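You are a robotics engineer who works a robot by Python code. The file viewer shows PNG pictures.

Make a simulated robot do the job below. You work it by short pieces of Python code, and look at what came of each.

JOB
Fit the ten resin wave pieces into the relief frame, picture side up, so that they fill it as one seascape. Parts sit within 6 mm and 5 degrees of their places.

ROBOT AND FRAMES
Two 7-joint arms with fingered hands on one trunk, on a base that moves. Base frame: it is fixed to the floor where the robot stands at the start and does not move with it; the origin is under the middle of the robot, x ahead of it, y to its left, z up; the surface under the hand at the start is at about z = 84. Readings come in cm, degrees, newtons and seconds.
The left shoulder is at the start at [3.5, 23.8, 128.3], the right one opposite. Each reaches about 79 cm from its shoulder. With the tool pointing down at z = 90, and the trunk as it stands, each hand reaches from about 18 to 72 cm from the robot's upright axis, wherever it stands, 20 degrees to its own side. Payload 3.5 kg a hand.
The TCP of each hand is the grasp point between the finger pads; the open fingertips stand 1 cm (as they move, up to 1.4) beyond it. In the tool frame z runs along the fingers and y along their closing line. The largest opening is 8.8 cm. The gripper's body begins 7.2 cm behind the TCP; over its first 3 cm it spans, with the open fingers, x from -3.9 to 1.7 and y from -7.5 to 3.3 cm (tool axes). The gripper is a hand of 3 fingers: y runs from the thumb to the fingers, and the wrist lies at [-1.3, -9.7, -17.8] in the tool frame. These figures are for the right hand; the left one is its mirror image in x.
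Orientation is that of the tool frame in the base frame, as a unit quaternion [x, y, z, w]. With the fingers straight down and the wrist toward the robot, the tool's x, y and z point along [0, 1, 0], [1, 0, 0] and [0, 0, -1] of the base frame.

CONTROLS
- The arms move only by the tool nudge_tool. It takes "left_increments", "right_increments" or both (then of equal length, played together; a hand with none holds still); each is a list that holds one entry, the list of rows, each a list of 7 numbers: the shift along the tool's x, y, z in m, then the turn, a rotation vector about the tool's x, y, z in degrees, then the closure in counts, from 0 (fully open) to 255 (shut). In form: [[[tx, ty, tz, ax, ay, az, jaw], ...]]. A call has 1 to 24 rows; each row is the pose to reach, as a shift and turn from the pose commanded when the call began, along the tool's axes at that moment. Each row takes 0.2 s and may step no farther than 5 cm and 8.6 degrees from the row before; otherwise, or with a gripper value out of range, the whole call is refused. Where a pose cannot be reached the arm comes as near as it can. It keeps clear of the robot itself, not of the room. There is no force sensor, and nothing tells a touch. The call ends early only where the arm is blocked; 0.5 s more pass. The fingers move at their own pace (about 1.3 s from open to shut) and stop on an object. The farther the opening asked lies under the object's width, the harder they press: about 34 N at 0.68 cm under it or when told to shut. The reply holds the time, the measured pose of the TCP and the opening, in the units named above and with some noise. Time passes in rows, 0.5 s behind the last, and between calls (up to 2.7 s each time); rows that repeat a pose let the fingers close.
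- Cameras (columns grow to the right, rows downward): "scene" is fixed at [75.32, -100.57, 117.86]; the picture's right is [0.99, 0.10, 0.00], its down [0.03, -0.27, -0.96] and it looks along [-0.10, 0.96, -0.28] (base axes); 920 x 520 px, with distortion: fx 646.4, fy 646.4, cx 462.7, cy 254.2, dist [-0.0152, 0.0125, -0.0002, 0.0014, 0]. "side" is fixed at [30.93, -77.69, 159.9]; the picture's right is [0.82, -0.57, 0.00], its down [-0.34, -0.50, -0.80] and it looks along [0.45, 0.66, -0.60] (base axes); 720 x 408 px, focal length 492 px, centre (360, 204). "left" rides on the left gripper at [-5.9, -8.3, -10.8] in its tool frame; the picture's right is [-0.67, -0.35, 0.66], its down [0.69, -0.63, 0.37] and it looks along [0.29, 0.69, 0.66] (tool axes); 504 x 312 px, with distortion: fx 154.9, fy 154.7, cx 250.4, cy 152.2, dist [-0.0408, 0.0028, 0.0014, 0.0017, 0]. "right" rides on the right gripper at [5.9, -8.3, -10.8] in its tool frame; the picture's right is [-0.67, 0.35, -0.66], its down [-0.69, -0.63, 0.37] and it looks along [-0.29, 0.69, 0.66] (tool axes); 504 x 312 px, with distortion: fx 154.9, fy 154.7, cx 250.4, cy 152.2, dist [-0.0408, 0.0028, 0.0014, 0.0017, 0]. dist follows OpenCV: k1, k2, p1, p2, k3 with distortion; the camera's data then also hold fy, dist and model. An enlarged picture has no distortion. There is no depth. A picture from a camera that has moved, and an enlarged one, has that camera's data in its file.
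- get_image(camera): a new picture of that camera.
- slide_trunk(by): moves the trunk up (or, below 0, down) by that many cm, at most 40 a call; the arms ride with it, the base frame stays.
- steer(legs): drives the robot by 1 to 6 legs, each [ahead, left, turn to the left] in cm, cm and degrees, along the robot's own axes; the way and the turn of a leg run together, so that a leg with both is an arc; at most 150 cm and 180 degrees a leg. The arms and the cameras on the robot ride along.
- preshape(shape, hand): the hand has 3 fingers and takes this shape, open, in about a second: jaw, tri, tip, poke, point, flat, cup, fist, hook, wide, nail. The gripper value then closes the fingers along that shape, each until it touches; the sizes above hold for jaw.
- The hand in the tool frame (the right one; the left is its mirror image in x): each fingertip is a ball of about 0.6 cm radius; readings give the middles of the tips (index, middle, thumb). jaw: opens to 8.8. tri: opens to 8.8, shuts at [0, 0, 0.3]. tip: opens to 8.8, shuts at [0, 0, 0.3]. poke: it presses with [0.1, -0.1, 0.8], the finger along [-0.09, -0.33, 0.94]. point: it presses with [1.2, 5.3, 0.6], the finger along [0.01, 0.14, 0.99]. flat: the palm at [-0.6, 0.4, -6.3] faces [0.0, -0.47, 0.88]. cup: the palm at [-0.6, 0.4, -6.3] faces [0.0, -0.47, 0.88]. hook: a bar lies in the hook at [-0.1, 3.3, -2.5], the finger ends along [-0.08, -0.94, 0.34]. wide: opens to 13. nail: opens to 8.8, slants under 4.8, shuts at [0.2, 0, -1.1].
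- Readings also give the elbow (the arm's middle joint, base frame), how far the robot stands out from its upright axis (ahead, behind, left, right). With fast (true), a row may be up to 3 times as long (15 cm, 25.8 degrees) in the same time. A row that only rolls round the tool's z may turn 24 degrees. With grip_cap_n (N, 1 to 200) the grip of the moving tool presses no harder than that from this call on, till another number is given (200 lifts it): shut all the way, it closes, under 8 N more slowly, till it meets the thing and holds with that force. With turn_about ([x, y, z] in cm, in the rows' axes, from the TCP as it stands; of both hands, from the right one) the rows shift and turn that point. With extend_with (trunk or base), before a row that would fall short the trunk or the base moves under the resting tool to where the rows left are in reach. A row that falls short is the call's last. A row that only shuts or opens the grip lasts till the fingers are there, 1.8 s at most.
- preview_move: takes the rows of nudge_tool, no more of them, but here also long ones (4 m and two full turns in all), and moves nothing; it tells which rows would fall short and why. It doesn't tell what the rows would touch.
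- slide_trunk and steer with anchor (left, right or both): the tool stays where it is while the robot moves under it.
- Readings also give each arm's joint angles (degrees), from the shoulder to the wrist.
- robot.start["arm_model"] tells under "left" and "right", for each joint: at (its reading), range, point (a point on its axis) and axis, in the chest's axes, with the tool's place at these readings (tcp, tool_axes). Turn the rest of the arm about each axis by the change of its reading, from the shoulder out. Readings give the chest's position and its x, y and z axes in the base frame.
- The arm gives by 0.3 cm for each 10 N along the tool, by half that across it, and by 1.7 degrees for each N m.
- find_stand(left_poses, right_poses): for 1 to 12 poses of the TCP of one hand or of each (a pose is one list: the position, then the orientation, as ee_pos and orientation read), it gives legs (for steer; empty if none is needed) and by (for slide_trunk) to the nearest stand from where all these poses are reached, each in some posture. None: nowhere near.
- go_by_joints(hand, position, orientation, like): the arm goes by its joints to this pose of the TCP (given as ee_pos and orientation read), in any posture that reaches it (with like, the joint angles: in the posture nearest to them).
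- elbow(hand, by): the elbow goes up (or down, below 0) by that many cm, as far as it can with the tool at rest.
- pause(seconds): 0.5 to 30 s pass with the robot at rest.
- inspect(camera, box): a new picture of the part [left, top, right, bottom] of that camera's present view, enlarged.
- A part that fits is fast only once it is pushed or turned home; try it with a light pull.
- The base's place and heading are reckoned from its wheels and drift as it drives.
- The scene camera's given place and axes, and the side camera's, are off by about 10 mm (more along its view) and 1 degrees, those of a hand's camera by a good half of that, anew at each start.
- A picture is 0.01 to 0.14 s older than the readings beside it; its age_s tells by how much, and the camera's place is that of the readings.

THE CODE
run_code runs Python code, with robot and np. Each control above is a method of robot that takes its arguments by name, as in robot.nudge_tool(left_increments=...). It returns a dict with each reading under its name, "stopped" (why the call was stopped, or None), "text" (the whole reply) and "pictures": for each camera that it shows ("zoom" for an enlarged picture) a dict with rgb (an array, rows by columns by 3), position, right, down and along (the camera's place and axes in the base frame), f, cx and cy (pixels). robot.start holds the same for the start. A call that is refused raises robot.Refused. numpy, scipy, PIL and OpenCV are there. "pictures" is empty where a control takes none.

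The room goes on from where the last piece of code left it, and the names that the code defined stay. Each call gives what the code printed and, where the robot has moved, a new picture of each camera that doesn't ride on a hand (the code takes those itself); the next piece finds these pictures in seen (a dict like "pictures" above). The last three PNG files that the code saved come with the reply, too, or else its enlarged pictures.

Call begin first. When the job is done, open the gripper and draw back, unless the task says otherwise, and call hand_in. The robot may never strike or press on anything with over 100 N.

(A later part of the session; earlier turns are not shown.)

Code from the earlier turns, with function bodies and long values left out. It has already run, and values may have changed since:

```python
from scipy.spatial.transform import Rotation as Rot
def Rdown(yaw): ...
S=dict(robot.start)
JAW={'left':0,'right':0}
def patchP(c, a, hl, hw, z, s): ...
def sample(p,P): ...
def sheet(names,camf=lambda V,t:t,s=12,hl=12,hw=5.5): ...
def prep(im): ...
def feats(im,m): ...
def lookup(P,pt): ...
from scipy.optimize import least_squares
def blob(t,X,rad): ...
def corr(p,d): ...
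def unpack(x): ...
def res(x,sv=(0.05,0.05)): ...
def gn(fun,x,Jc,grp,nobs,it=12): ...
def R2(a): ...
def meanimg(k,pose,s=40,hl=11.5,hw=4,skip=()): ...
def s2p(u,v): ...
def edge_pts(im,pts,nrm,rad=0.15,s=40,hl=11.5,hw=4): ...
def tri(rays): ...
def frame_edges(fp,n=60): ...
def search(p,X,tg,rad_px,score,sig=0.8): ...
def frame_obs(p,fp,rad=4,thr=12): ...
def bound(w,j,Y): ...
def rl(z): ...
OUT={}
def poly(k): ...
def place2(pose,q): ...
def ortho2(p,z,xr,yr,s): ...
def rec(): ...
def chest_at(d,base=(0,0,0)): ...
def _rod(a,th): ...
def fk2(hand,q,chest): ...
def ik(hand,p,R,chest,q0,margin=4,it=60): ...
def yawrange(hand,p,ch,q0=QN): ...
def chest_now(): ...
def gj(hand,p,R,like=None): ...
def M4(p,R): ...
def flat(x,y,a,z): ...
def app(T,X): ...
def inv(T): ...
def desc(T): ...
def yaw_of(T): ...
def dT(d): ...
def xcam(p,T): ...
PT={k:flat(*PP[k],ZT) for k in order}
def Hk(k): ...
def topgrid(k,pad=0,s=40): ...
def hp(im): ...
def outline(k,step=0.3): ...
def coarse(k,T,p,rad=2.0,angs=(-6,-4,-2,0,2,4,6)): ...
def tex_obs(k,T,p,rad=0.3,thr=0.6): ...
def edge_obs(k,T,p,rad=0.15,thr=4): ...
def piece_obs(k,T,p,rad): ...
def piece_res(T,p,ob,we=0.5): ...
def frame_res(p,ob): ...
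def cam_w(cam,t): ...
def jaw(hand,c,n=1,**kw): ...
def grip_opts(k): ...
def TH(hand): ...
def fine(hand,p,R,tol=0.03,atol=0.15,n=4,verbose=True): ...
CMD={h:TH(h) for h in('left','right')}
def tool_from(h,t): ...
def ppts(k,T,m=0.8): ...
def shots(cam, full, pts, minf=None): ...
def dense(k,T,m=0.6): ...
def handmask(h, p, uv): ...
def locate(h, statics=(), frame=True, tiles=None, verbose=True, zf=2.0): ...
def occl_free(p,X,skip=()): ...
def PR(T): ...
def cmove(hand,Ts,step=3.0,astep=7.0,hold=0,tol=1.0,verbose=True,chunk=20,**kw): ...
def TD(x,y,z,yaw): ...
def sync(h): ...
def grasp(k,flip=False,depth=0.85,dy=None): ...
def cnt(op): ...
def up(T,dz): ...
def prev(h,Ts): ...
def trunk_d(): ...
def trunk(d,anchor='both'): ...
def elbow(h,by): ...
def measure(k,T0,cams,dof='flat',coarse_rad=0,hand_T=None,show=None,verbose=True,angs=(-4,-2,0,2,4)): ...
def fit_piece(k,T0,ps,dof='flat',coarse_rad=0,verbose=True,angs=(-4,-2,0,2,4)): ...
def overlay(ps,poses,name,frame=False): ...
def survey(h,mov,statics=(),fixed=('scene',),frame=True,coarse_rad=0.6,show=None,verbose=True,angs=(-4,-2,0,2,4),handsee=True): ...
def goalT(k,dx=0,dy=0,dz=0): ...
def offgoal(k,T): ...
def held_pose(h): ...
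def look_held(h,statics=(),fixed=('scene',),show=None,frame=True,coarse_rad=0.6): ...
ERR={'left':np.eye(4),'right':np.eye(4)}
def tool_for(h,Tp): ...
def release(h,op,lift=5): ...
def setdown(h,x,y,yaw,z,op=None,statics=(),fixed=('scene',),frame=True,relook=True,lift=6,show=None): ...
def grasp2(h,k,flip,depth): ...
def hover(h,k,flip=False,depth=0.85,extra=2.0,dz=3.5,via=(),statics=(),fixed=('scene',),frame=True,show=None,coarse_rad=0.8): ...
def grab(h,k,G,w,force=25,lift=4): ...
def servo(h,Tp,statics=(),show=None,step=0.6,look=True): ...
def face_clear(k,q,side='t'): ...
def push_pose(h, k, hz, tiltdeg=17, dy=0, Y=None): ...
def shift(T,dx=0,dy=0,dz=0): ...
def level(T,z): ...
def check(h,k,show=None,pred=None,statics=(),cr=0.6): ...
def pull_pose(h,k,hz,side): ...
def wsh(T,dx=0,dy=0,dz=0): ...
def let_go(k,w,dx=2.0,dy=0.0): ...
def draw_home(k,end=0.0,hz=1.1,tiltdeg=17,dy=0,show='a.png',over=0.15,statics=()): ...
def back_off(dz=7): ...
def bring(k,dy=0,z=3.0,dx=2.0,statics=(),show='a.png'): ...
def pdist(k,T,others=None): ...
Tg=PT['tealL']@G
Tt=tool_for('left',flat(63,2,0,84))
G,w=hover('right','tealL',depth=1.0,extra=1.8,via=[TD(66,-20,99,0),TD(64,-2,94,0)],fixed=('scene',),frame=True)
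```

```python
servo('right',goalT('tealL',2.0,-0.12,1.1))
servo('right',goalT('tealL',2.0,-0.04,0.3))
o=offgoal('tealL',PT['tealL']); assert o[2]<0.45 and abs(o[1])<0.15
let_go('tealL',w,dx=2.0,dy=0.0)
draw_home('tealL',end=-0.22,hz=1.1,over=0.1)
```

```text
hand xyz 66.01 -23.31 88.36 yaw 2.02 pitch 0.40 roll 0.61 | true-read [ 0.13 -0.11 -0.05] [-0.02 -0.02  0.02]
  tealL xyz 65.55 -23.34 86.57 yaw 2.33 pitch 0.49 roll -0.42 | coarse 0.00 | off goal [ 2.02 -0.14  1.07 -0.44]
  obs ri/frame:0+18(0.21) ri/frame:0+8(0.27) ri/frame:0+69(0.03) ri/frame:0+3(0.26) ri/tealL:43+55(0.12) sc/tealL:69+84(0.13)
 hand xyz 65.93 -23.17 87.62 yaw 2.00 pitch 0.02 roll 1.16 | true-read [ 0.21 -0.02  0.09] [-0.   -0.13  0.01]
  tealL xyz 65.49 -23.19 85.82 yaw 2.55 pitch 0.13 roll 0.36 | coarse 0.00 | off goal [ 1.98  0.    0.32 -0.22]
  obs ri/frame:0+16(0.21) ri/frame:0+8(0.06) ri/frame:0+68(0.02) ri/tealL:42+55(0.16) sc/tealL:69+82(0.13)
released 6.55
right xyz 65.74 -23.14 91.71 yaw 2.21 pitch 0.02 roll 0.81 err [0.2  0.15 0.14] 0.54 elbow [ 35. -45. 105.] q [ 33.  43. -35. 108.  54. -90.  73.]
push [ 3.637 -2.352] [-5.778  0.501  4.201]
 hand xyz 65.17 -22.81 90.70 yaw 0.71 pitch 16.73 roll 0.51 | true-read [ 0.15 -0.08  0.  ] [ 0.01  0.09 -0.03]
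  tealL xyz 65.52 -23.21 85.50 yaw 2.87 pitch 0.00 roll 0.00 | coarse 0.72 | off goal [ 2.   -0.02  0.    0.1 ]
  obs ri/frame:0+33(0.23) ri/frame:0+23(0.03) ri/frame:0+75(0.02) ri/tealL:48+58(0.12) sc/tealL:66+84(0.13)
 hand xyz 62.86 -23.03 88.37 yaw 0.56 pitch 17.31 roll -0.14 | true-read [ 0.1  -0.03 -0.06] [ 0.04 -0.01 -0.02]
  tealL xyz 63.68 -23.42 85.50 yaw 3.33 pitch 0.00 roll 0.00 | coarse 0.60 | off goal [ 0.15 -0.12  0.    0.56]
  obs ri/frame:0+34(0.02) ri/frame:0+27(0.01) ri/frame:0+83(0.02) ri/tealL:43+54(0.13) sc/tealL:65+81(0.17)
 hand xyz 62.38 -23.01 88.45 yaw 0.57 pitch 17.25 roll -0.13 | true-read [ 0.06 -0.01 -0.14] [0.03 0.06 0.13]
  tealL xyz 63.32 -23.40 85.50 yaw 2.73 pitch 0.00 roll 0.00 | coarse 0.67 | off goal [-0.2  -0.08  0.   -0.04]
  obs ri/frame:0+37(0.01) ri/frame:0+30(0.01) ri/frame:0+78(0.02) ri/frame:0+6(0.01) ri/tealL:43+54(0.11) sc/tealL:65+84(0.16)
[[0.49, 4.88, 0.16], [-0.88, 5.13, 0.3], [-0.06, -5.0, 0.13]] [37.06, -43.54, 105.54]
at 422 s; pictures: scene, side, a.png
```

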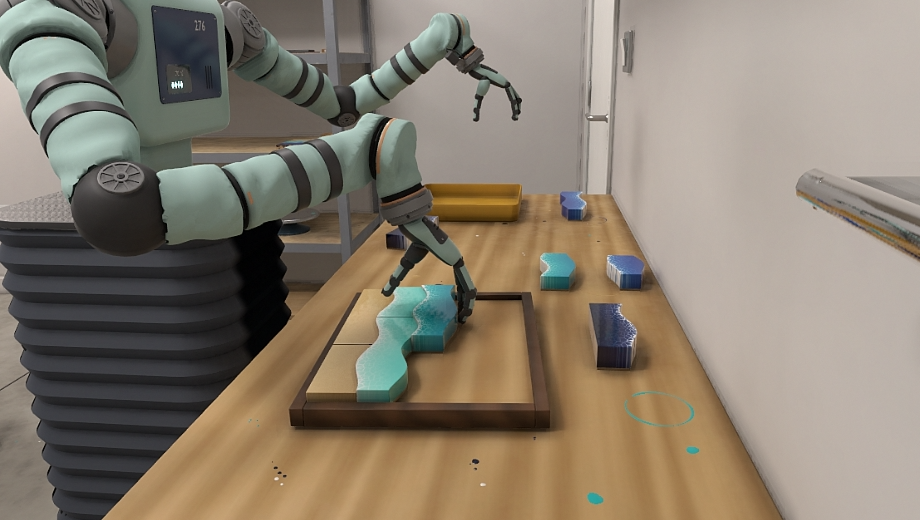

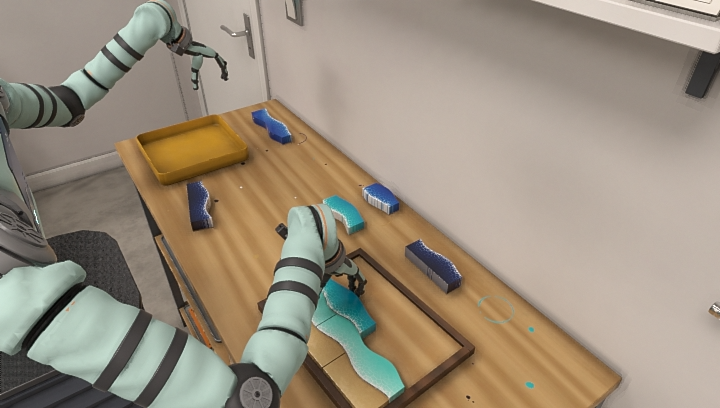

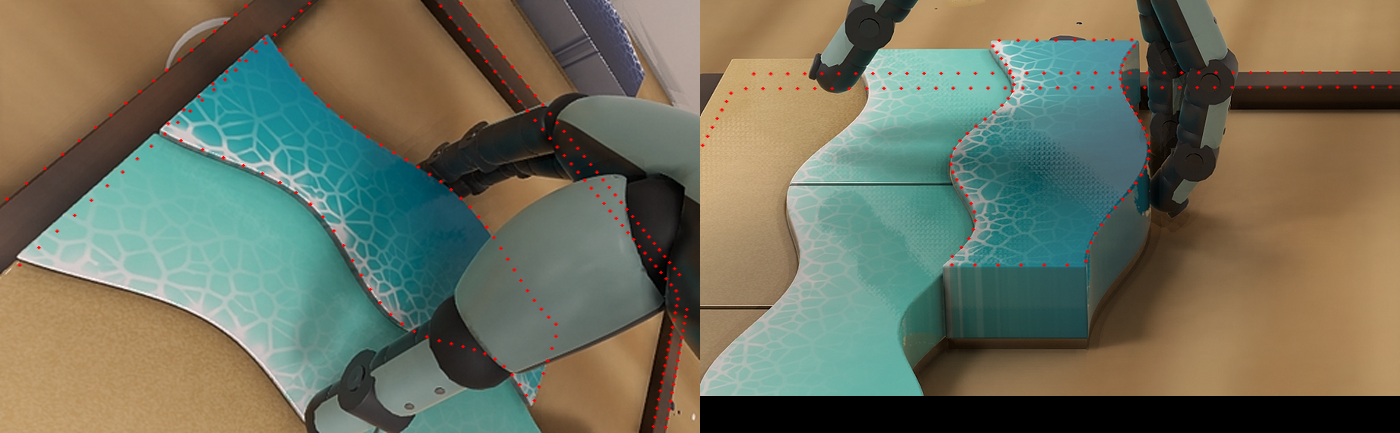

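```python
def end_pose(h,k,side,hz=1.2,tiltdeg=17):
    tips=np.array(S[h+'_fingertips'])[:2]; mid=tips.mean(0); j=0 if side=='r' else -1; sg=-1 if side=='r' else 1
    Xm=(OUT[k]['t'][j,0]+OUT[k]['b'][j,0])/2; Ye=OUT[k]['t'][j,1]
    def mkT(v):
        R=Rot.from_euler('z',v[0],degrees=True)*Rot.from_euler('y',tiltdeg,degrees=True)*Rdown(0)
        return M4(np.array([Xm,Ye+sg*0.6,hz])-R.apply(mid),R)
    so=least_squares(lambda v:[np.diff(app(mkT(v),tips)[:,1])[0]],[sg*90.]); return mkT(so.x),sg
def nudge_end(k,side,target,over=0.08,show='a.png'):
    h='right'; Gp,sg=end_pose(h,k,side); Tq=PT[k]@Gp
    mid=up(M4(Tq[:3,3],Rot.from_matrix(CMD[h][:3,:3])),6)
    assert prev(h,[mid,shift(Tq,0,sg*0.7,4),shift(Tq,0,sg*0.7),shift(Tq,0,-sg*0.3)])
    cmove(h,[mid,shift(Tq,0,sg*0.7,4),shift(Tq,0,sg*0.7,2.5)],step=2,hold=1); sync(h)
    Th,Tr=check(h,k); ERR[h]=Th@inv(Tr); Tq=inv(ERR[h])@PT[k]@Gp
    cmove(h,[shift(Tq,0,sg*0.6),shift(Tq,0,sg*0.15)],step=0.6,hold=1,verbose=False)
    for i in range(5):
        check(h,k,show,cr=0); o=offgoal(k,PT[k]); need=(o[1]-target)*sg
        if need<0.025: break
        cmove(h,[shift(CMD[h],0,-sg*min(0.2,need+over))],step=0.3,hold=1,verbose=False)
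    cmove(h,[shift(CMD[h],0,sg*0.7),shift(CMD[h],0,sg*0.9,7)],step=2,verbose=False)
back_off(5)
nudge_end('tealL','r',0.03)
```

```text
right xyz 63.92 -28.69 90.89 yaw -87.50 pitch 17.00 roll -0.00 err [ 0.14 -0.12  0.17] 0.51 elbow [ 46. -42. 127.] q [  88.   54. -107.   94.  107.  -86.  173.]
 hand xyz 63.93 -29.06 90.97 yaw -87.67 pitch 16.62 roll -0.21 | true-read [ 0.17 -0.35 -0.02] [ 0.06  0.05 -0.07]
  tealL xyz 63.32 -23.39 85.50 yaw 2.78 pitch 0.00 roll 0.00 | coarse 0.59 | off goal [-0.21 -0.07  0.    0.01]
  obs ri/frame:0+64(0.00) ri/frame:0+30(0.11) ri/frame:0+125(0.03) ri/frame:0+15(2.43) ri/tealL:55+63(0.16) sc/tealL:5+76(0.40)
 hand xyz 63.91 -28.09 88.40 yaw -87.31 pitch 17.07 roll 0.24 | true-read [-0.03 -0.25 -0.09] [ 0.12 -0.03  0.05]
  tealL xyz 63.31 -23.38 85.50 yaw 2.95 pitch 0.00 roll 0.00 | coarse 0.00 | off goal [-0.21 -0.06  0.    0.18]
  obs ri/frame:0+76(0.03) ri/frame:0+20(0.24) ri/frame:0+141(0.03) ri/tealL:39+61(0.15) sc/tealL:0+71(0.89)
 hand xyz 63.88 -27.92 88.37 yaw -87.31 pitch 17.02 roll 0.22 | true-read [-0.1  -0.39 -0.01] [ 0.09 -0.    0.01]
  tealL xyz 63.32 -23.33 85.50 yaw 2.93 pitch 0.00 roll 0.00 | coarse 0.00 | off goal [-0.2  -0.01  0.    0.16]
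  obs ri/frame:0+79(0.01) ri/frame:0+22(0.03) ri/frame:0+140(0.01) ri/tealL:41+62(0.14) sc/tealL:0+69(0.78)
 hand xyz 63.85 -27.88 88.39 yaw -87.38 pitch 17.03 roll 0.19 | true-read [-0.09 -0.36 -0.02] [ 0.06 -0.01 -0.01]
  tealL xyz 63.32 -23.31 85.50 yaw 2.89 pitch 0.00 roll 0.00 | coarse 0.00 | off goal [-0.2   0.01  0.    0.12]
  obs ri/frame:0+77(0.01) ri/frame:0+22(0.19) ri/frame:0+143(0.01) ri/tealL:39+62(0.14) sc/tealL:0+69(0.70)
at 432 s; pictures: scene, side, a.png
```

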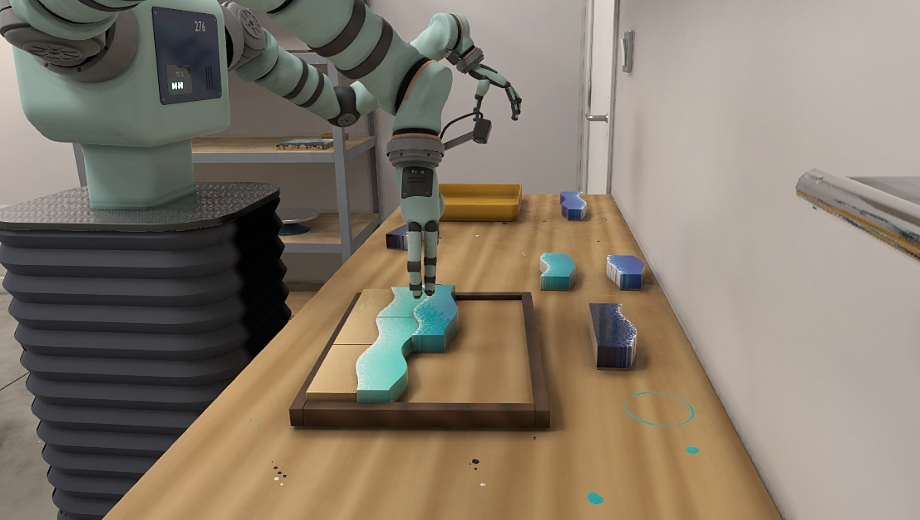

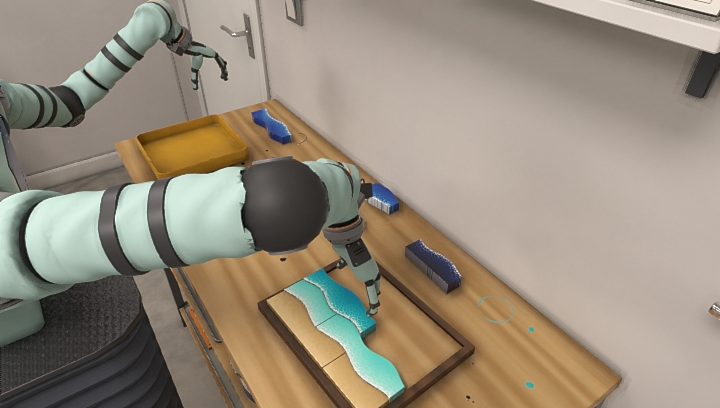

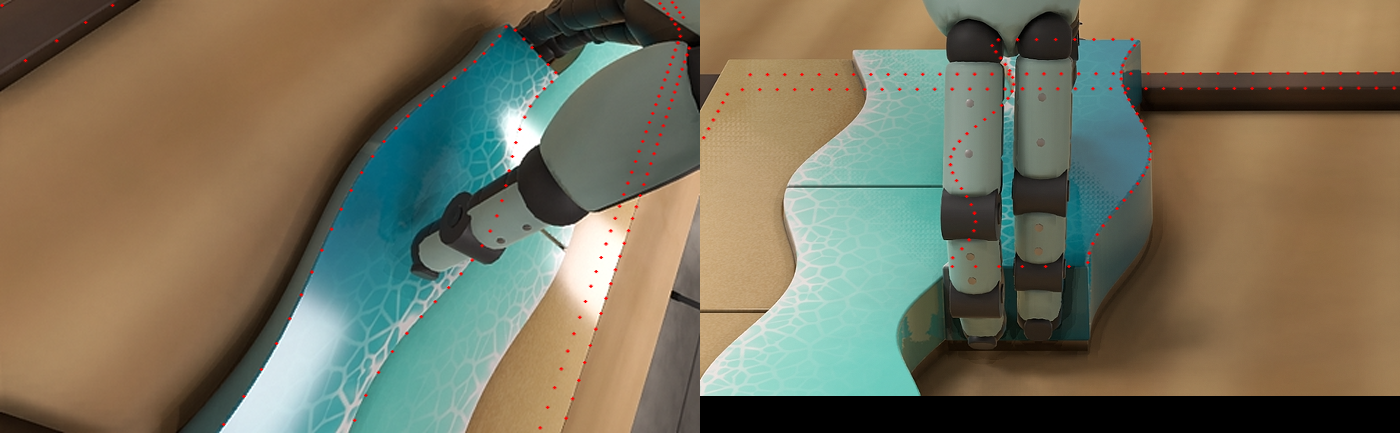

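```python
cmove('right',[TD(68,-26,99,-40),TD(72,-20,100,0)])
gj('right',[74,-15,102],Rdown(5)); sync('right')
trunk(-18)
ERR['right']=np.eye(4)
G,w=hover('right','tealS',depth=1.0,extra=1.8,via=[TD(78,-3,95,8)],fixed=('scene','side'),frame=False)
grab('right','tealS',G,w,force=14,lift=6)
cmove('right',[TD(74,-12,96,8),TD(71,-30,97,8)],step=3)
trunk(-4)
bring('tealS',dy=-0.05,z=3.2,dx=2.0,statics=['tealL'])
```

```text
right xyz 72.00 -20.00 100.00 yaw 0.00 pitch 0.00 roll 0.00 err [ 0.18 -0.01  0.03] 0.34 elbow [ 46. -42. 130.] q [  94.   56. -101.   99.   73.  -60.   97.]
ik [  48.   12.  -12.   90.   49. -114.   59.] 0.02 elbow [ 43. -29. 104.]
None [74.1, -15.06, 102.04] [48.0, 11.0, -11.2, 90.2, 49.1, -114.8, 58.3] [42.86, -28.31, 104.44]
trunk -18.0 None [] L [67.9, 43.95, 106.37] [ 38.  48. 105.] R [74.14, -14.99, 101.99] [ 50. -17.  95.]
right xyz 80.49 0.61 89.20 yaw 9.43 pitch 0.00 roll 0.00 err [-0.08 -0.13 -0.24] 0.54 elbow [ 53. -23.  99.] q [  79.   12.  -37.   69.   57. -102.   74.]
 hand xyz 80.56 0.45 89.04 yaw 9.16 pitch 0.19 roll -0.47 | true-read [ 0.19 -0.06  0.02] [-0.04 -0.    0.02]
  tealS xyz 79.63 0.41 84.00 yaw -1.03 pitch 0.00 roll 0.00 | coarse 0.77 | off goal [17.52 37.75 -1.5  -4.22]
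  obs ri/tealS:33+56(0.12) sc/tealS:47+66(0.09) si/tealS:32+60(0.10)
right xyz 80.29 0.67 85.68 yaw 9.40 pitch -0.00 roll 0.04 err [0.21 0.02 0.04] 0.36 elbow [ 53. -24.  97.] q [ 76.  12. -39.  68.  53. -96.  72.]
grip 4.08 expected 4.68 [[0.49, 2.61, 0.25], [-0.83, 2.55, 0.29], [0.01, -2.77, 0.28]]
right xyz 80.29 0.67 91.68 yaw 9.40 pitch -0.00 roll 0.04 err [ 0.27 -0.03 -0.  ] 0.36 elbow [ 54. -23. 100.] q [  81.   12.  -35.   70.   59. -105.   74.]
after lift 3.95
right xyz 71.00 -30.00 97.00 yaw 8.00 pitch 0.00 roll 0.00 err [ 0.24  0.17 -0.22] 0.32 elbow [ 44. -46.  96.] q [  52.   49.   -5.  112.   94. -126.   71.]
trunk -4.0 None [] L [67.75, 44.09, 106.11] [ 33.  44. 109.] R [71.26, -29.88, 96.75] [ 37. -41. 104.]
right xyz 67.09 -37.93 90.40 yaw 13.64 pitch 0.00 roll 0.00 err [ 0.    0.23 -0.05] 0.39 elbow [ 30. -45. 102.] q [ 20.  39.  -3.  95.  66. -83.  22.]
 hand xyz 67.02 -37.69 90.37 yaw 13.47 pitch 0.10 roll -0.39 | true-read [0.03 0.09 0.17] [-0.14  0.03  0.09]
  tealS xyz 65.88 -37.98 88.60 yaw 3.05 pitch -0.29 roll -1.32 | coarse 0.57 | off goal [ 1.64  0.19  3.1  -0.14]
  obs ri/frame:0+114(0.20) ri/frame:0+20(0.12) ri/tealL:57+54(0.18) ri/tealS:34+39(0.25) sc/tealS:47+61(0.14)
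at 458 s; pictures: scene, side, a.png
```

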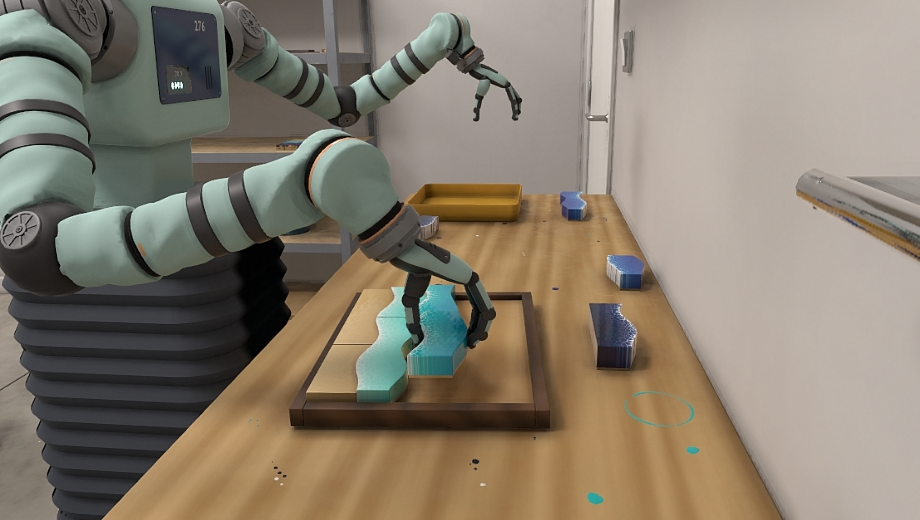

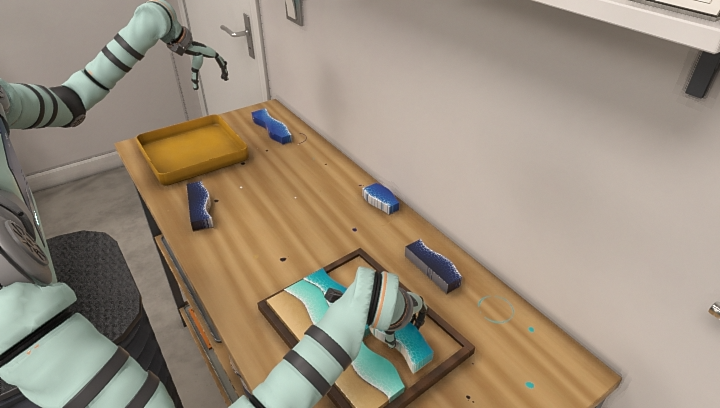

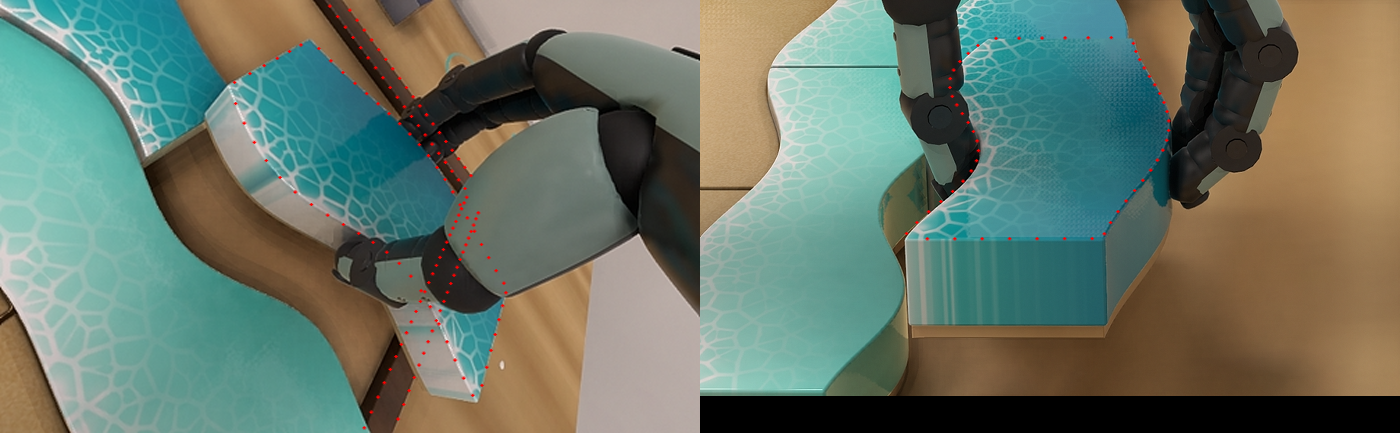

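```python
servo('right',goalT('tealS',2.1,-0.1,2.6),statics=['tealL'])
o=offgoal('tealS',PT['tealS']); assert o[1]<0.04
servo('right',goalT('tealS',2.1,-0.02,1.0))
servo('right',goalT('tealS',2.1,0.0,0.3))
o=offgoal('tealS',PT['tealS']); assert o[2]<0.45 and abs(o[1])<0.15
let_go('tealS',w,dx=2.1,dy=0.0)
draw_home('tealS',end=-0.22,hz=1.1,over=0.1)
```

```text
hand xyz 67.50 -38.07 89.86 yaw 13.49 pitch 0.11 roll 1.04 | true-read [-0.04  0.06 -0.02] [-0.16 -0.1  -0.  ]
  tealS xyz 66.35 -38.32 88.09 yaw 3.03 pitch -0.21 roll 0.04 | coarse 0.00 | off goal [ 2.1  -0.18  2.59 -0.17]
  obs ri/frame:0+114(0.22) ri/frame:0+33(0.18) ri/tealL:56+56(0.14) ri/tealS:34+38(0.24) sc/tealS:48+67(0.22)
 hand xyz 67.54 -38.02 88.18 yaw 13.94 pitch 0.14 roll 1.01 | true-read [ 0.08 -0.09  0.03] [ 0.03  0.01 -0.  ]
  tealS xyz 66.32 -38.27 86.47 yaw 3.52 pitch -0.08 roll -0.01 | coarse 0.00 | off goal [ 2.07 -0.13  0.97  0.33]
  obs ri/frame:0+90(0.00) ri/frame:0+15(0.22) ri/tealS:34+40(0.07) sc/tealS:48+65(0.24)
 hand xyz 67.57 -37.84 87.50 yaw 13.43 pitch 0.22 roll 1.10 | true-read [-0.01  0.02  0.08] [-0.01 -0.03  0.03]
  tealS xyz 66.35 -38.05 85.80 yaw 3.29 pitch 0.53 roll 1.41 | coarse 0.00 | off goal [2.1  0.09 0.3  0.09]
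  obs ri/frame:0+85(0.02) ri/frame:0+10(0.02) ri/tealS:34+40(0.10) sc/tealS:48+67(0.23)
released 5.48
right xyz 67.56 -37.91 91.63 yaw 13.30 pitch -0.03 roll -0.37 err [-0.07 -0.07  0.09] 0.21 elbow [ 31. -46. 102.] q [ 21.  40.  -3.  95.  68. -86.  24.]
push [ 3.808 -4.816] [-5.525  1.161  4.205]
 hand xyz 66.19 -37.52 90.75 yaw -1.70 pitch 16.85 roll -0.06 | true-read [ 0.09 -0.02 -0.05] [-0.01 -0.05  0.03]
  tealS xyz 66.32 -38.14 85.50 yaw 3.51 pitch 0.00 roll 0.00 | coarse 0.75 | off goal [2.07 0.   0.   0.32]
  obs ri/frame:0+70(0.22) ri/frame:0+13(0.08) ri/frame:0+89(0.02) ri/frame:0+31(0.24) ri/tealS:38+43(0.05) sc/tealS:48+67(0.14)
 hand xyz 63.78 -37.49 88.34 yaw -1.18 pitch 17.12 roll 0.30 | true-read [ 0.1  -0.05 -0.09] [-0.03 -0.08 -0.02]
  tealS xyz 64.44 -38.28 85.50 yaw 3.96 pitch 0.00 roll 0.00 | coarse 0.67 | off goal [ 0.19 -0.04  0.    0.76]
  obs ri/frame:0+20(0.04) ri/frame:0+70(0.05) ri/tealS:31+40(0.09) sc/tealS:48+65(0.16)
 hand xyz 63.25 -37.50 88.34 yaw -1.23 pitch 17.05 roll 0.23 | true-read [ 0.17 -0.09 -0.12] [-0.05  0.02 -0.02]
  tealS xyz 64.01 -38.26 85.50 yaw 3.19 pitch 0.00 roll 0.00 | coarse 0.72 | off goal [-0.24  0.01  0.   -0.01]
  obs ri/frame:0+27(0.05) ri/frame:0+69(0.08) ri/frame:0+7(0.04) ri/tealS:31+39(0.09) sc/tealS:48+66(0.14)
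[[0.55, 4.88, 0.27], [-0.9, 5.07, 0.27], [0.04, -5.03, 0.08]] [31.56, -44.54, 102.43]
at 474 s; pictures: scene, side, a.png
```

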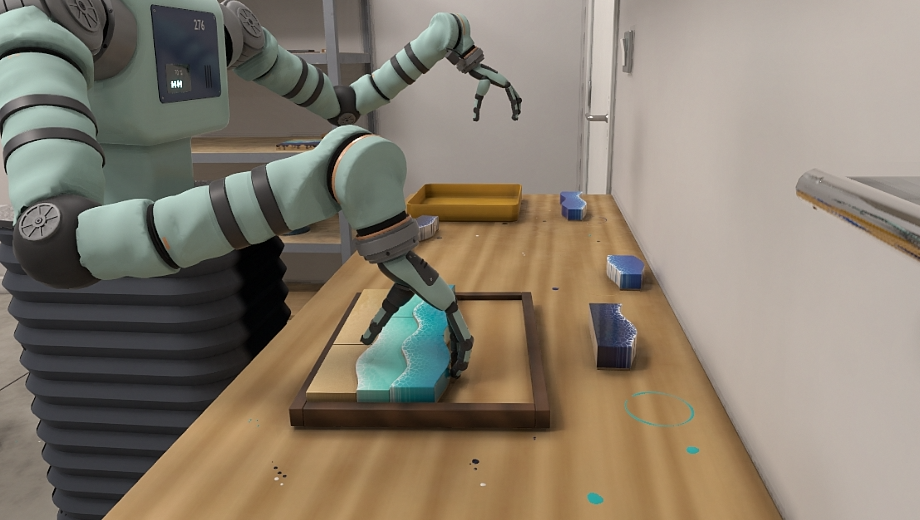

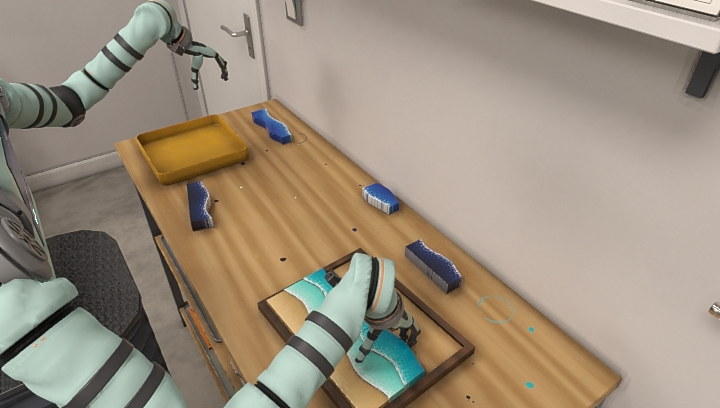

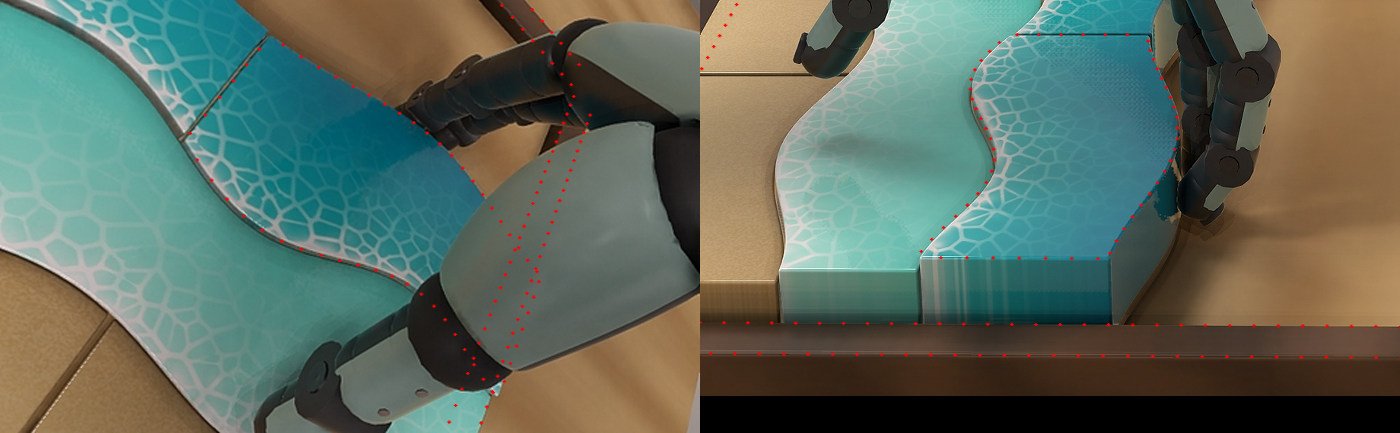

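```python
back_off()
cmove('right',[TD(64,-46,107,0)])
sync('left'); JAW['left']=0; cmove('left',[TD(78,22,102,-5)])
trunk(-26)
ERR['left']=np.eye(4); print(S['left_fingertips'])
Gp,v=push_pose('left','blueS',1.9,-6); Tq=PT['blueS']@Gp; print(desc(Tq@inv(TD(0,0,0,0))),app(Tq,S['left_fingertips']))
print(prev('left',[wsh(Tq,-3,0,6),wsh(Tq,0.3,0,2.2),wsh(Tq,0.3),wsh(Tq,-4)]))
```

```text
right xyz 64.00 -46.00 107.00 yaw 0.00 pitch 0.00 roll -0.00 err [ 0.04 -0.17 -0.05] 0.41 elbow [ 31. -51. 109.] q [  24.   54.   12.  104.   88. -112.   47.]
left xyz 78.00 22.00 102.00 yaw -5.00 pitch 0.00 roll 0.00 err [0.01 0.05 0.09] 0.16 elbow [ 43.  32. 109.] q [  49.   31.  -12.   81.   62. -100.   46.]
trunk -26.0 None [] L [78.12, 21.94, 102.25] [55. 37. 98.] R [64.13, -46.0, 107.04] [ 36. -55. 105.]
[[-0.53, 4.76, 0.33], [0.9, 4.97, 0.29], [-0.08, -4.99, 0.13]]
xyz 89.35 -0.39 85.70 yaw 3.10 pitch -6.00 roll -0.00 [[94.136 -0.659 85.869]
 [94.263  0.78  85.931]
 [84.409 -0.735 85.049]]
True
at 484 s; pictures: scene, side
```

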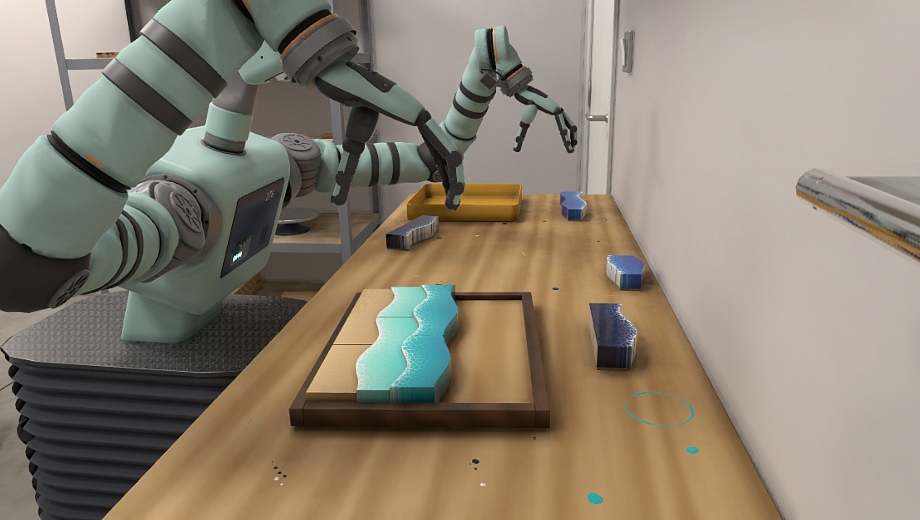

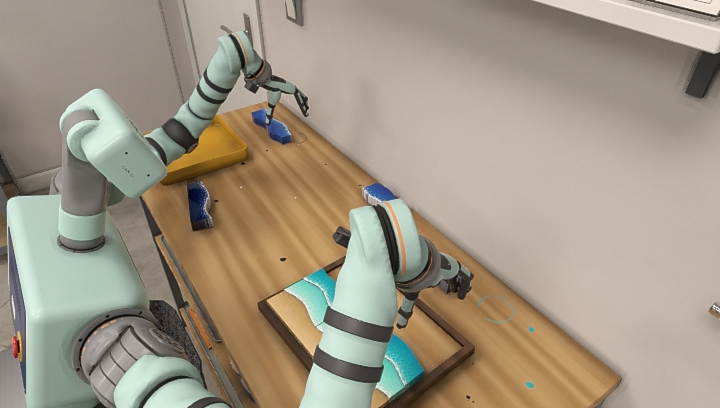

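```python
elbow('left',7)
cmove('left',[TD(82,8,96,0)],step=2.5)
cmove('left',[wsh(Tq,-3,0,5)],step=2)
cmove('left',[wsh(Tq,-0.5,0,2.5)],step=1.5,hold=1); sync('left')
Th,Tr,Tk=survey('left',{'blueS':(PT['blueS'],'flat')},fixed=('scene','side'),frame=False,show='a.png'); ERR['left']=Th@inv(Tr)
```

```text
elbow left None [50.75, 41.21, 104.38] [  96.   70.  -35.   95.  112. -117.   77.]
left xyz 82.00 8.00 96.00 yaw 0.00 pitch 0.00 roll -0.00 err [0.07 0.05 0.22] 0.18 elbow [ 57.  31. 103.] q [ 103.   49.  -48.   88.   97. -115.   93.]
left xyz 86.35 -0.39 90.70 yaw 3.10 pitch -6.00 roll -0.00 err [ 0.13 -0.01 -0.07] 0.36 elbow [ 59.  24. 100.] q [ 103.   33.  -54.   76.   77. -105.   94.]
left xyz 88.85 -0.39 88.20 yaw 3.10 pitch -6.00 roll -0.00 err [ 0.16 -0.06  0.12] 0.36 elbow [59. 22. 99.] q [102.  30. -55.  68.  72. -98.  88.]
 hand xyz 88.96 -0.46 88.19 yaw 3.21 pitch -6.02 roll -0.08 | true-read [-0.09 -0.15  0.  ] [ 0.01 -0.   -0.02]
  blueS xyz 90.72 -0.24 84.00 yaw -0.81 pitch 0.00 roll 0.00 | coarse 0.80 | off goal [23.76 17.76 -1.5  -3.78]
  obs le/blueS:26+37(0.05) sc/blueS:38+55(0.19) si/blueS:31+38(0.14)
at 489 s; pictures: scene, side, a.png
```

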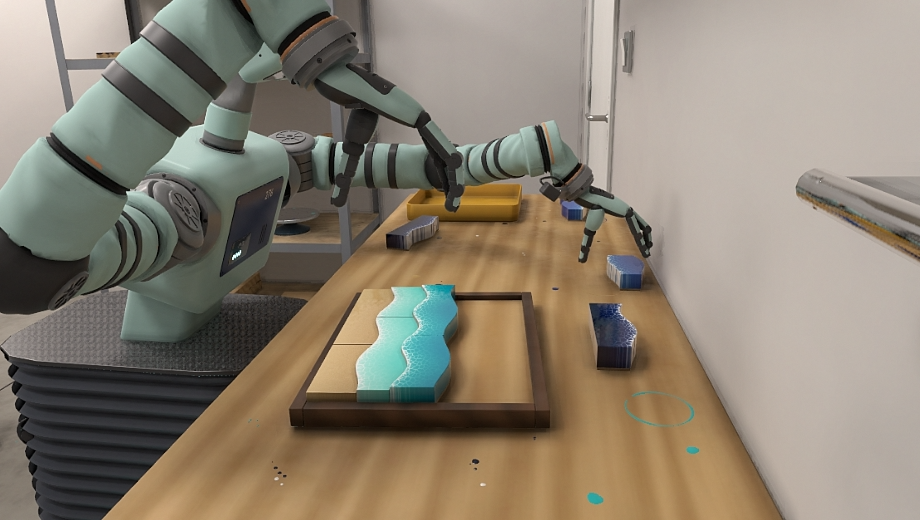

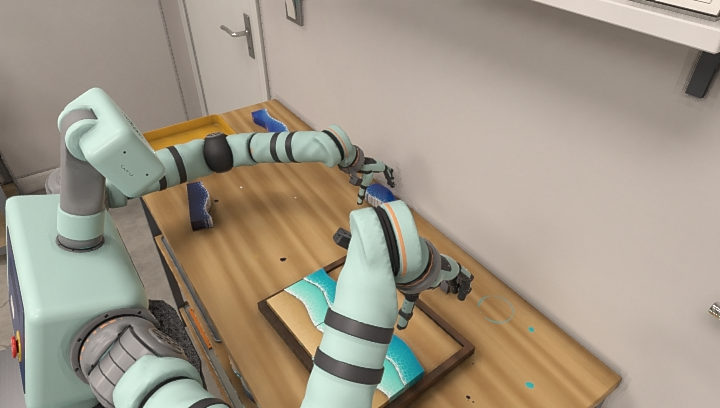

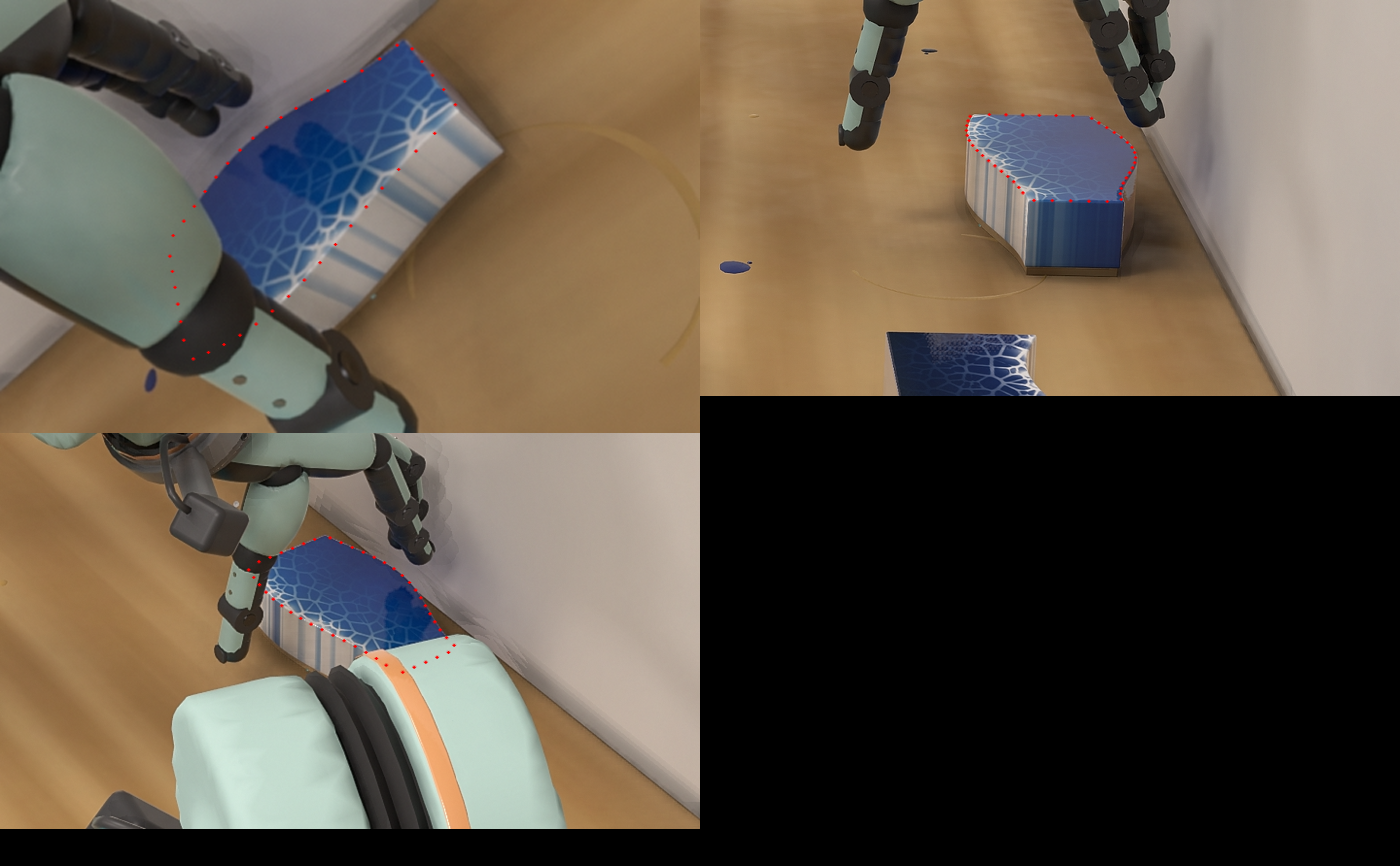

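```python
Tq=up(inv(ERR['left'])@PT['blueS']@Gp,0.15)
cmove('left',[wsh(Tq,0.4,0,2),wsh(Tq,0.4),wsh(Tq,-5)],step=0.7,hold=1)
cmove('left',[wsh(Tq,-4.3),wsh(Tq,-4.3,0,3.5)],step=1.2)
PT['blueS']=wsh(PT['blueS'],-5.2)
G,w=hover('left','blueS',depth=1.0,extra=1.8,fixed=('scene','side'),frame=False,coarse_rad=1.2,show='a.png')
```

```text
left xyz 84.44 -0.22 85.85 yaw 3.16 pitch -5.99 roll -0.01 err [-0.15  0.05  0.12] 0.47 elbow [59. 25. 97.] q [  96.   34.  -55.   84.   73. -105.  100.]
left xyz 85.14 -0.22 89.35 yaw 3.16 pitch -5.99 roll -0.01 err [-0.08 -0.09  0.03] 0.25 elbow [59. 24. 99.] q [ 100.   34.  -53.   81.   76. -107.   98.]
left xyz 85.74 0.17 89.50 yaw 2.79 pitch 0.00 roll -0.00 err [-0.1  -0.16  0.11] 0.03 elbow [ 59.  24. 100.] q [ 102.   32.  -52.   73.   82. -108.   93.]
 hand xyz 85.61 0.01 89.48 yaw 2.77 pitch -0.05 roll 0.12 | true-read [-0.15 -0.18  0.04] [-0.    0.01 -0.  ]
  blueS xyz 85.62 0.11 84.00 yaw -4.18 pitch 0.00 roll 0.00 | coarse 0.76 | off goal [18.69 18.41 -1.5  -7.15]
  obs le/blueS:25+47(0.13) sc/blueS:38+51(0.12) si/blueS:23+39(0.13)
at 495 s; pictures: scene, side, a.png
```

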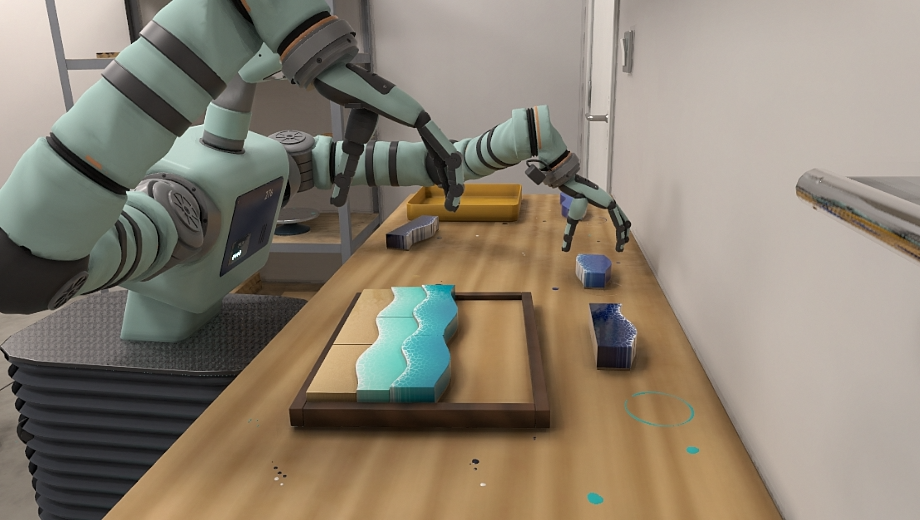

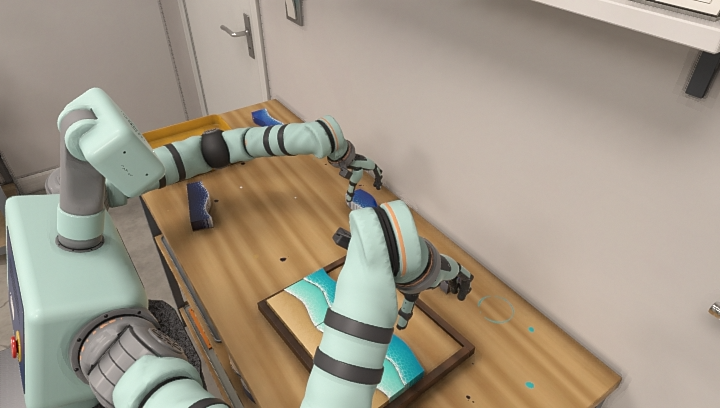

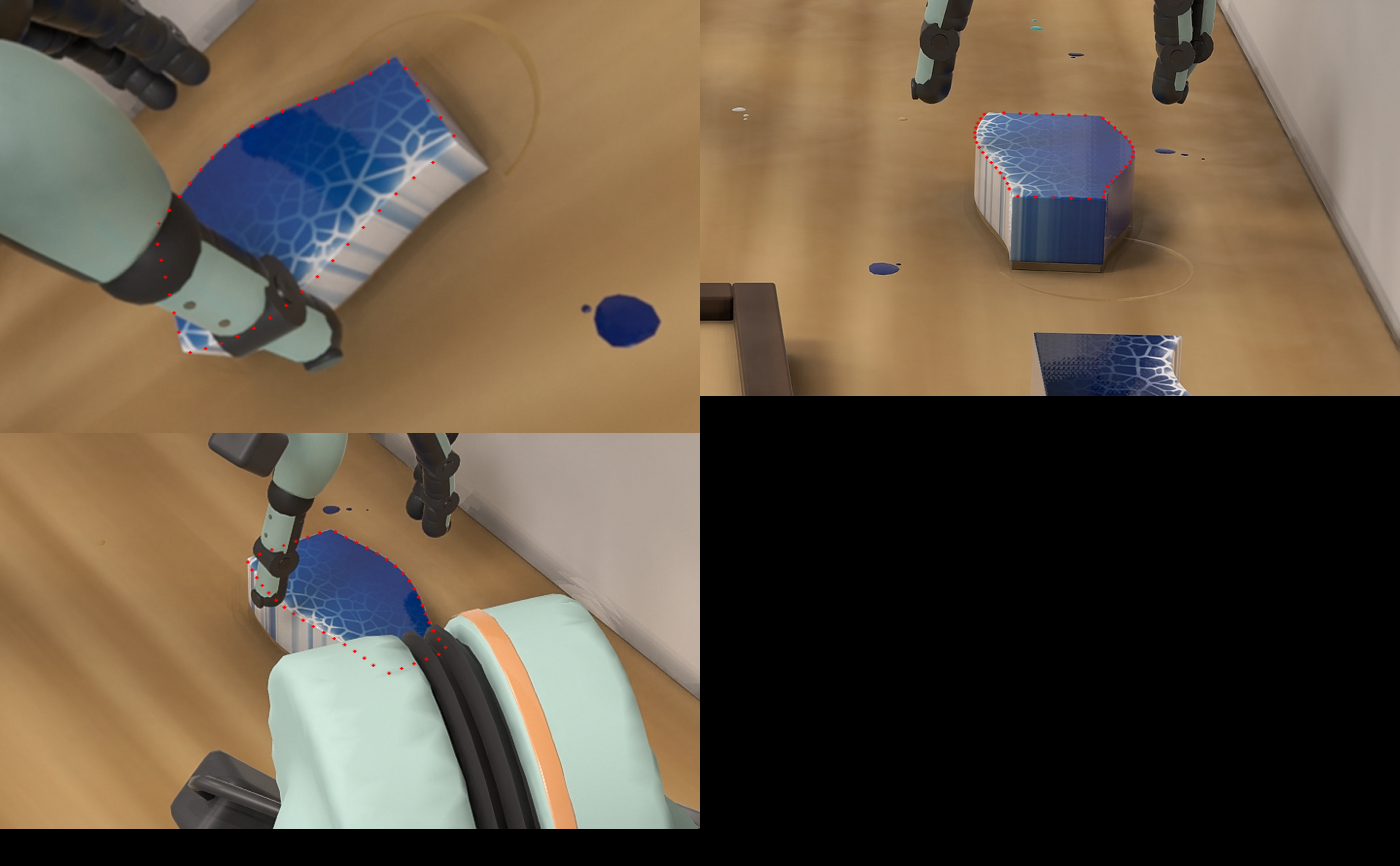

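```python
grab('left','blueS',G,w,force=14,lift=2.5)
look_held('left',fixed=('scene','side'),frame=False)
print(pdist('blueS',flat(79,-2,0,84)))
Tt=tool_for('left',flat(79,-2,0,84)); assert prev('left',[up(Tt,2.5),Tt])
cmove('left',[up(Tt,2.5)],step=2)
setdown('left',79,-2,0,84,relook=False,op=7.0)
ERR['left']=np.eye(4)
cmove('left',[TD(80,20,98,0),TD(82,38,98,0)],step=3)
G,w=grasp2('left','blueL',True,1.1); Tg=PT['blueL']@G; print(desc(Tg@inv(TD(0,0,0,0))),w)
print(prev('left',[up(Tg,6),up(Tg,3.5),Tg]))
```

```text
left xyz 86.01 0.70 85.96 yaw -0.58 pitch -0.01 roll 0.00 err [-0.01 -0.18  0.02] 0.27 elbow [59. 24. 98.] q [  98.   34.  -54.   75.   79. -101.   88.]
grip 4.75 expected 5.4 [[-0.49, 2.89, 0.25], [0.99, 2.97, 0.34], [-0.02, -3.16, 0.19]]
left xyz 86.01 0.70 88.46 yaw -0.58 pitch -0.01 roll 0.00 err [-0.06 -0.19  0.12] 0.34 elbow [60. 24. 99.] q [ 101.   34.  -53.   74.   82. -104.   88.]
after lift 4.75
 hand xyz 85.89 0.42 88.57 yaw -0.38 pitch -0.01 roll -0.32 | true-read [-0.01 -0.12  0.  ] [-0.01  0.    0.  ]
  blueS xyz 85.45 0.12 86.59 yaw -3.52 pitch 0.09 roll 0.04 | coarse 0.62 | off goal [18.52 18.42  1.09 -6.49]
  obs le/blueS:25+37(0.12) sc/blueS:38+55(0.12) si/blueS:26+46(0.08)
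{'frame': 6.8, 'navyS': 12.1, 'tealL': 15.0}
left xyz 79.42 -1.55 88.48 yaw 3.14 pitch -0.10 roll -0.37 err [0.15 0.04 0.  ] 0.23 elbow [59. 26. 99.] q [ 101.   36.  -56.   91.   89. -116.  110.]
left xyz 79.42 -1.55 87.18 yaw 3.14 pitch -0.10 roll -0.37 err [0.08 0.05 0.11] 0.44 elbow [59. 25. 98.] q [ 100.   36.  -56.   91.   87. -115.  110.]
left xyz 79.42 -1.55 85.98 yaw 3.14 pitch -0.10 roll -0.37 err [-0.14 -0.03  0.12] 0.4 elbow [59. 26. 98.] q [  98.   36.  -57.   91.   86. -114.  110.]
released 7.0
left xyz 79.42 -1.55 91.98 yaw 3.14 pitch -0.10 roll -0.37 err [-0.17  0.05  0.1 ] 0.43 elbow [ 59.  25. 101.] q [ 105.   37.  -55.   89.   94. -119.  110.]
left xyz 82.00 38.00 98.00 yaw 0.00 pitch 0.00 roll 0.00 err [0.31 0.22 0.11] 0.23 elbow [ 48.  44. 101.] q [  84.   76.  -26.   76.  104. -104.   48.]
xyz 85.73 49.15 85.90 yaw 1.67 pitch 0.00 roll 0.00 3.8573908831546326
True
at 510 s; pictures: scene, side, 1056_zoom.png, 1057_zoom.png, 1058_zoom.png
```

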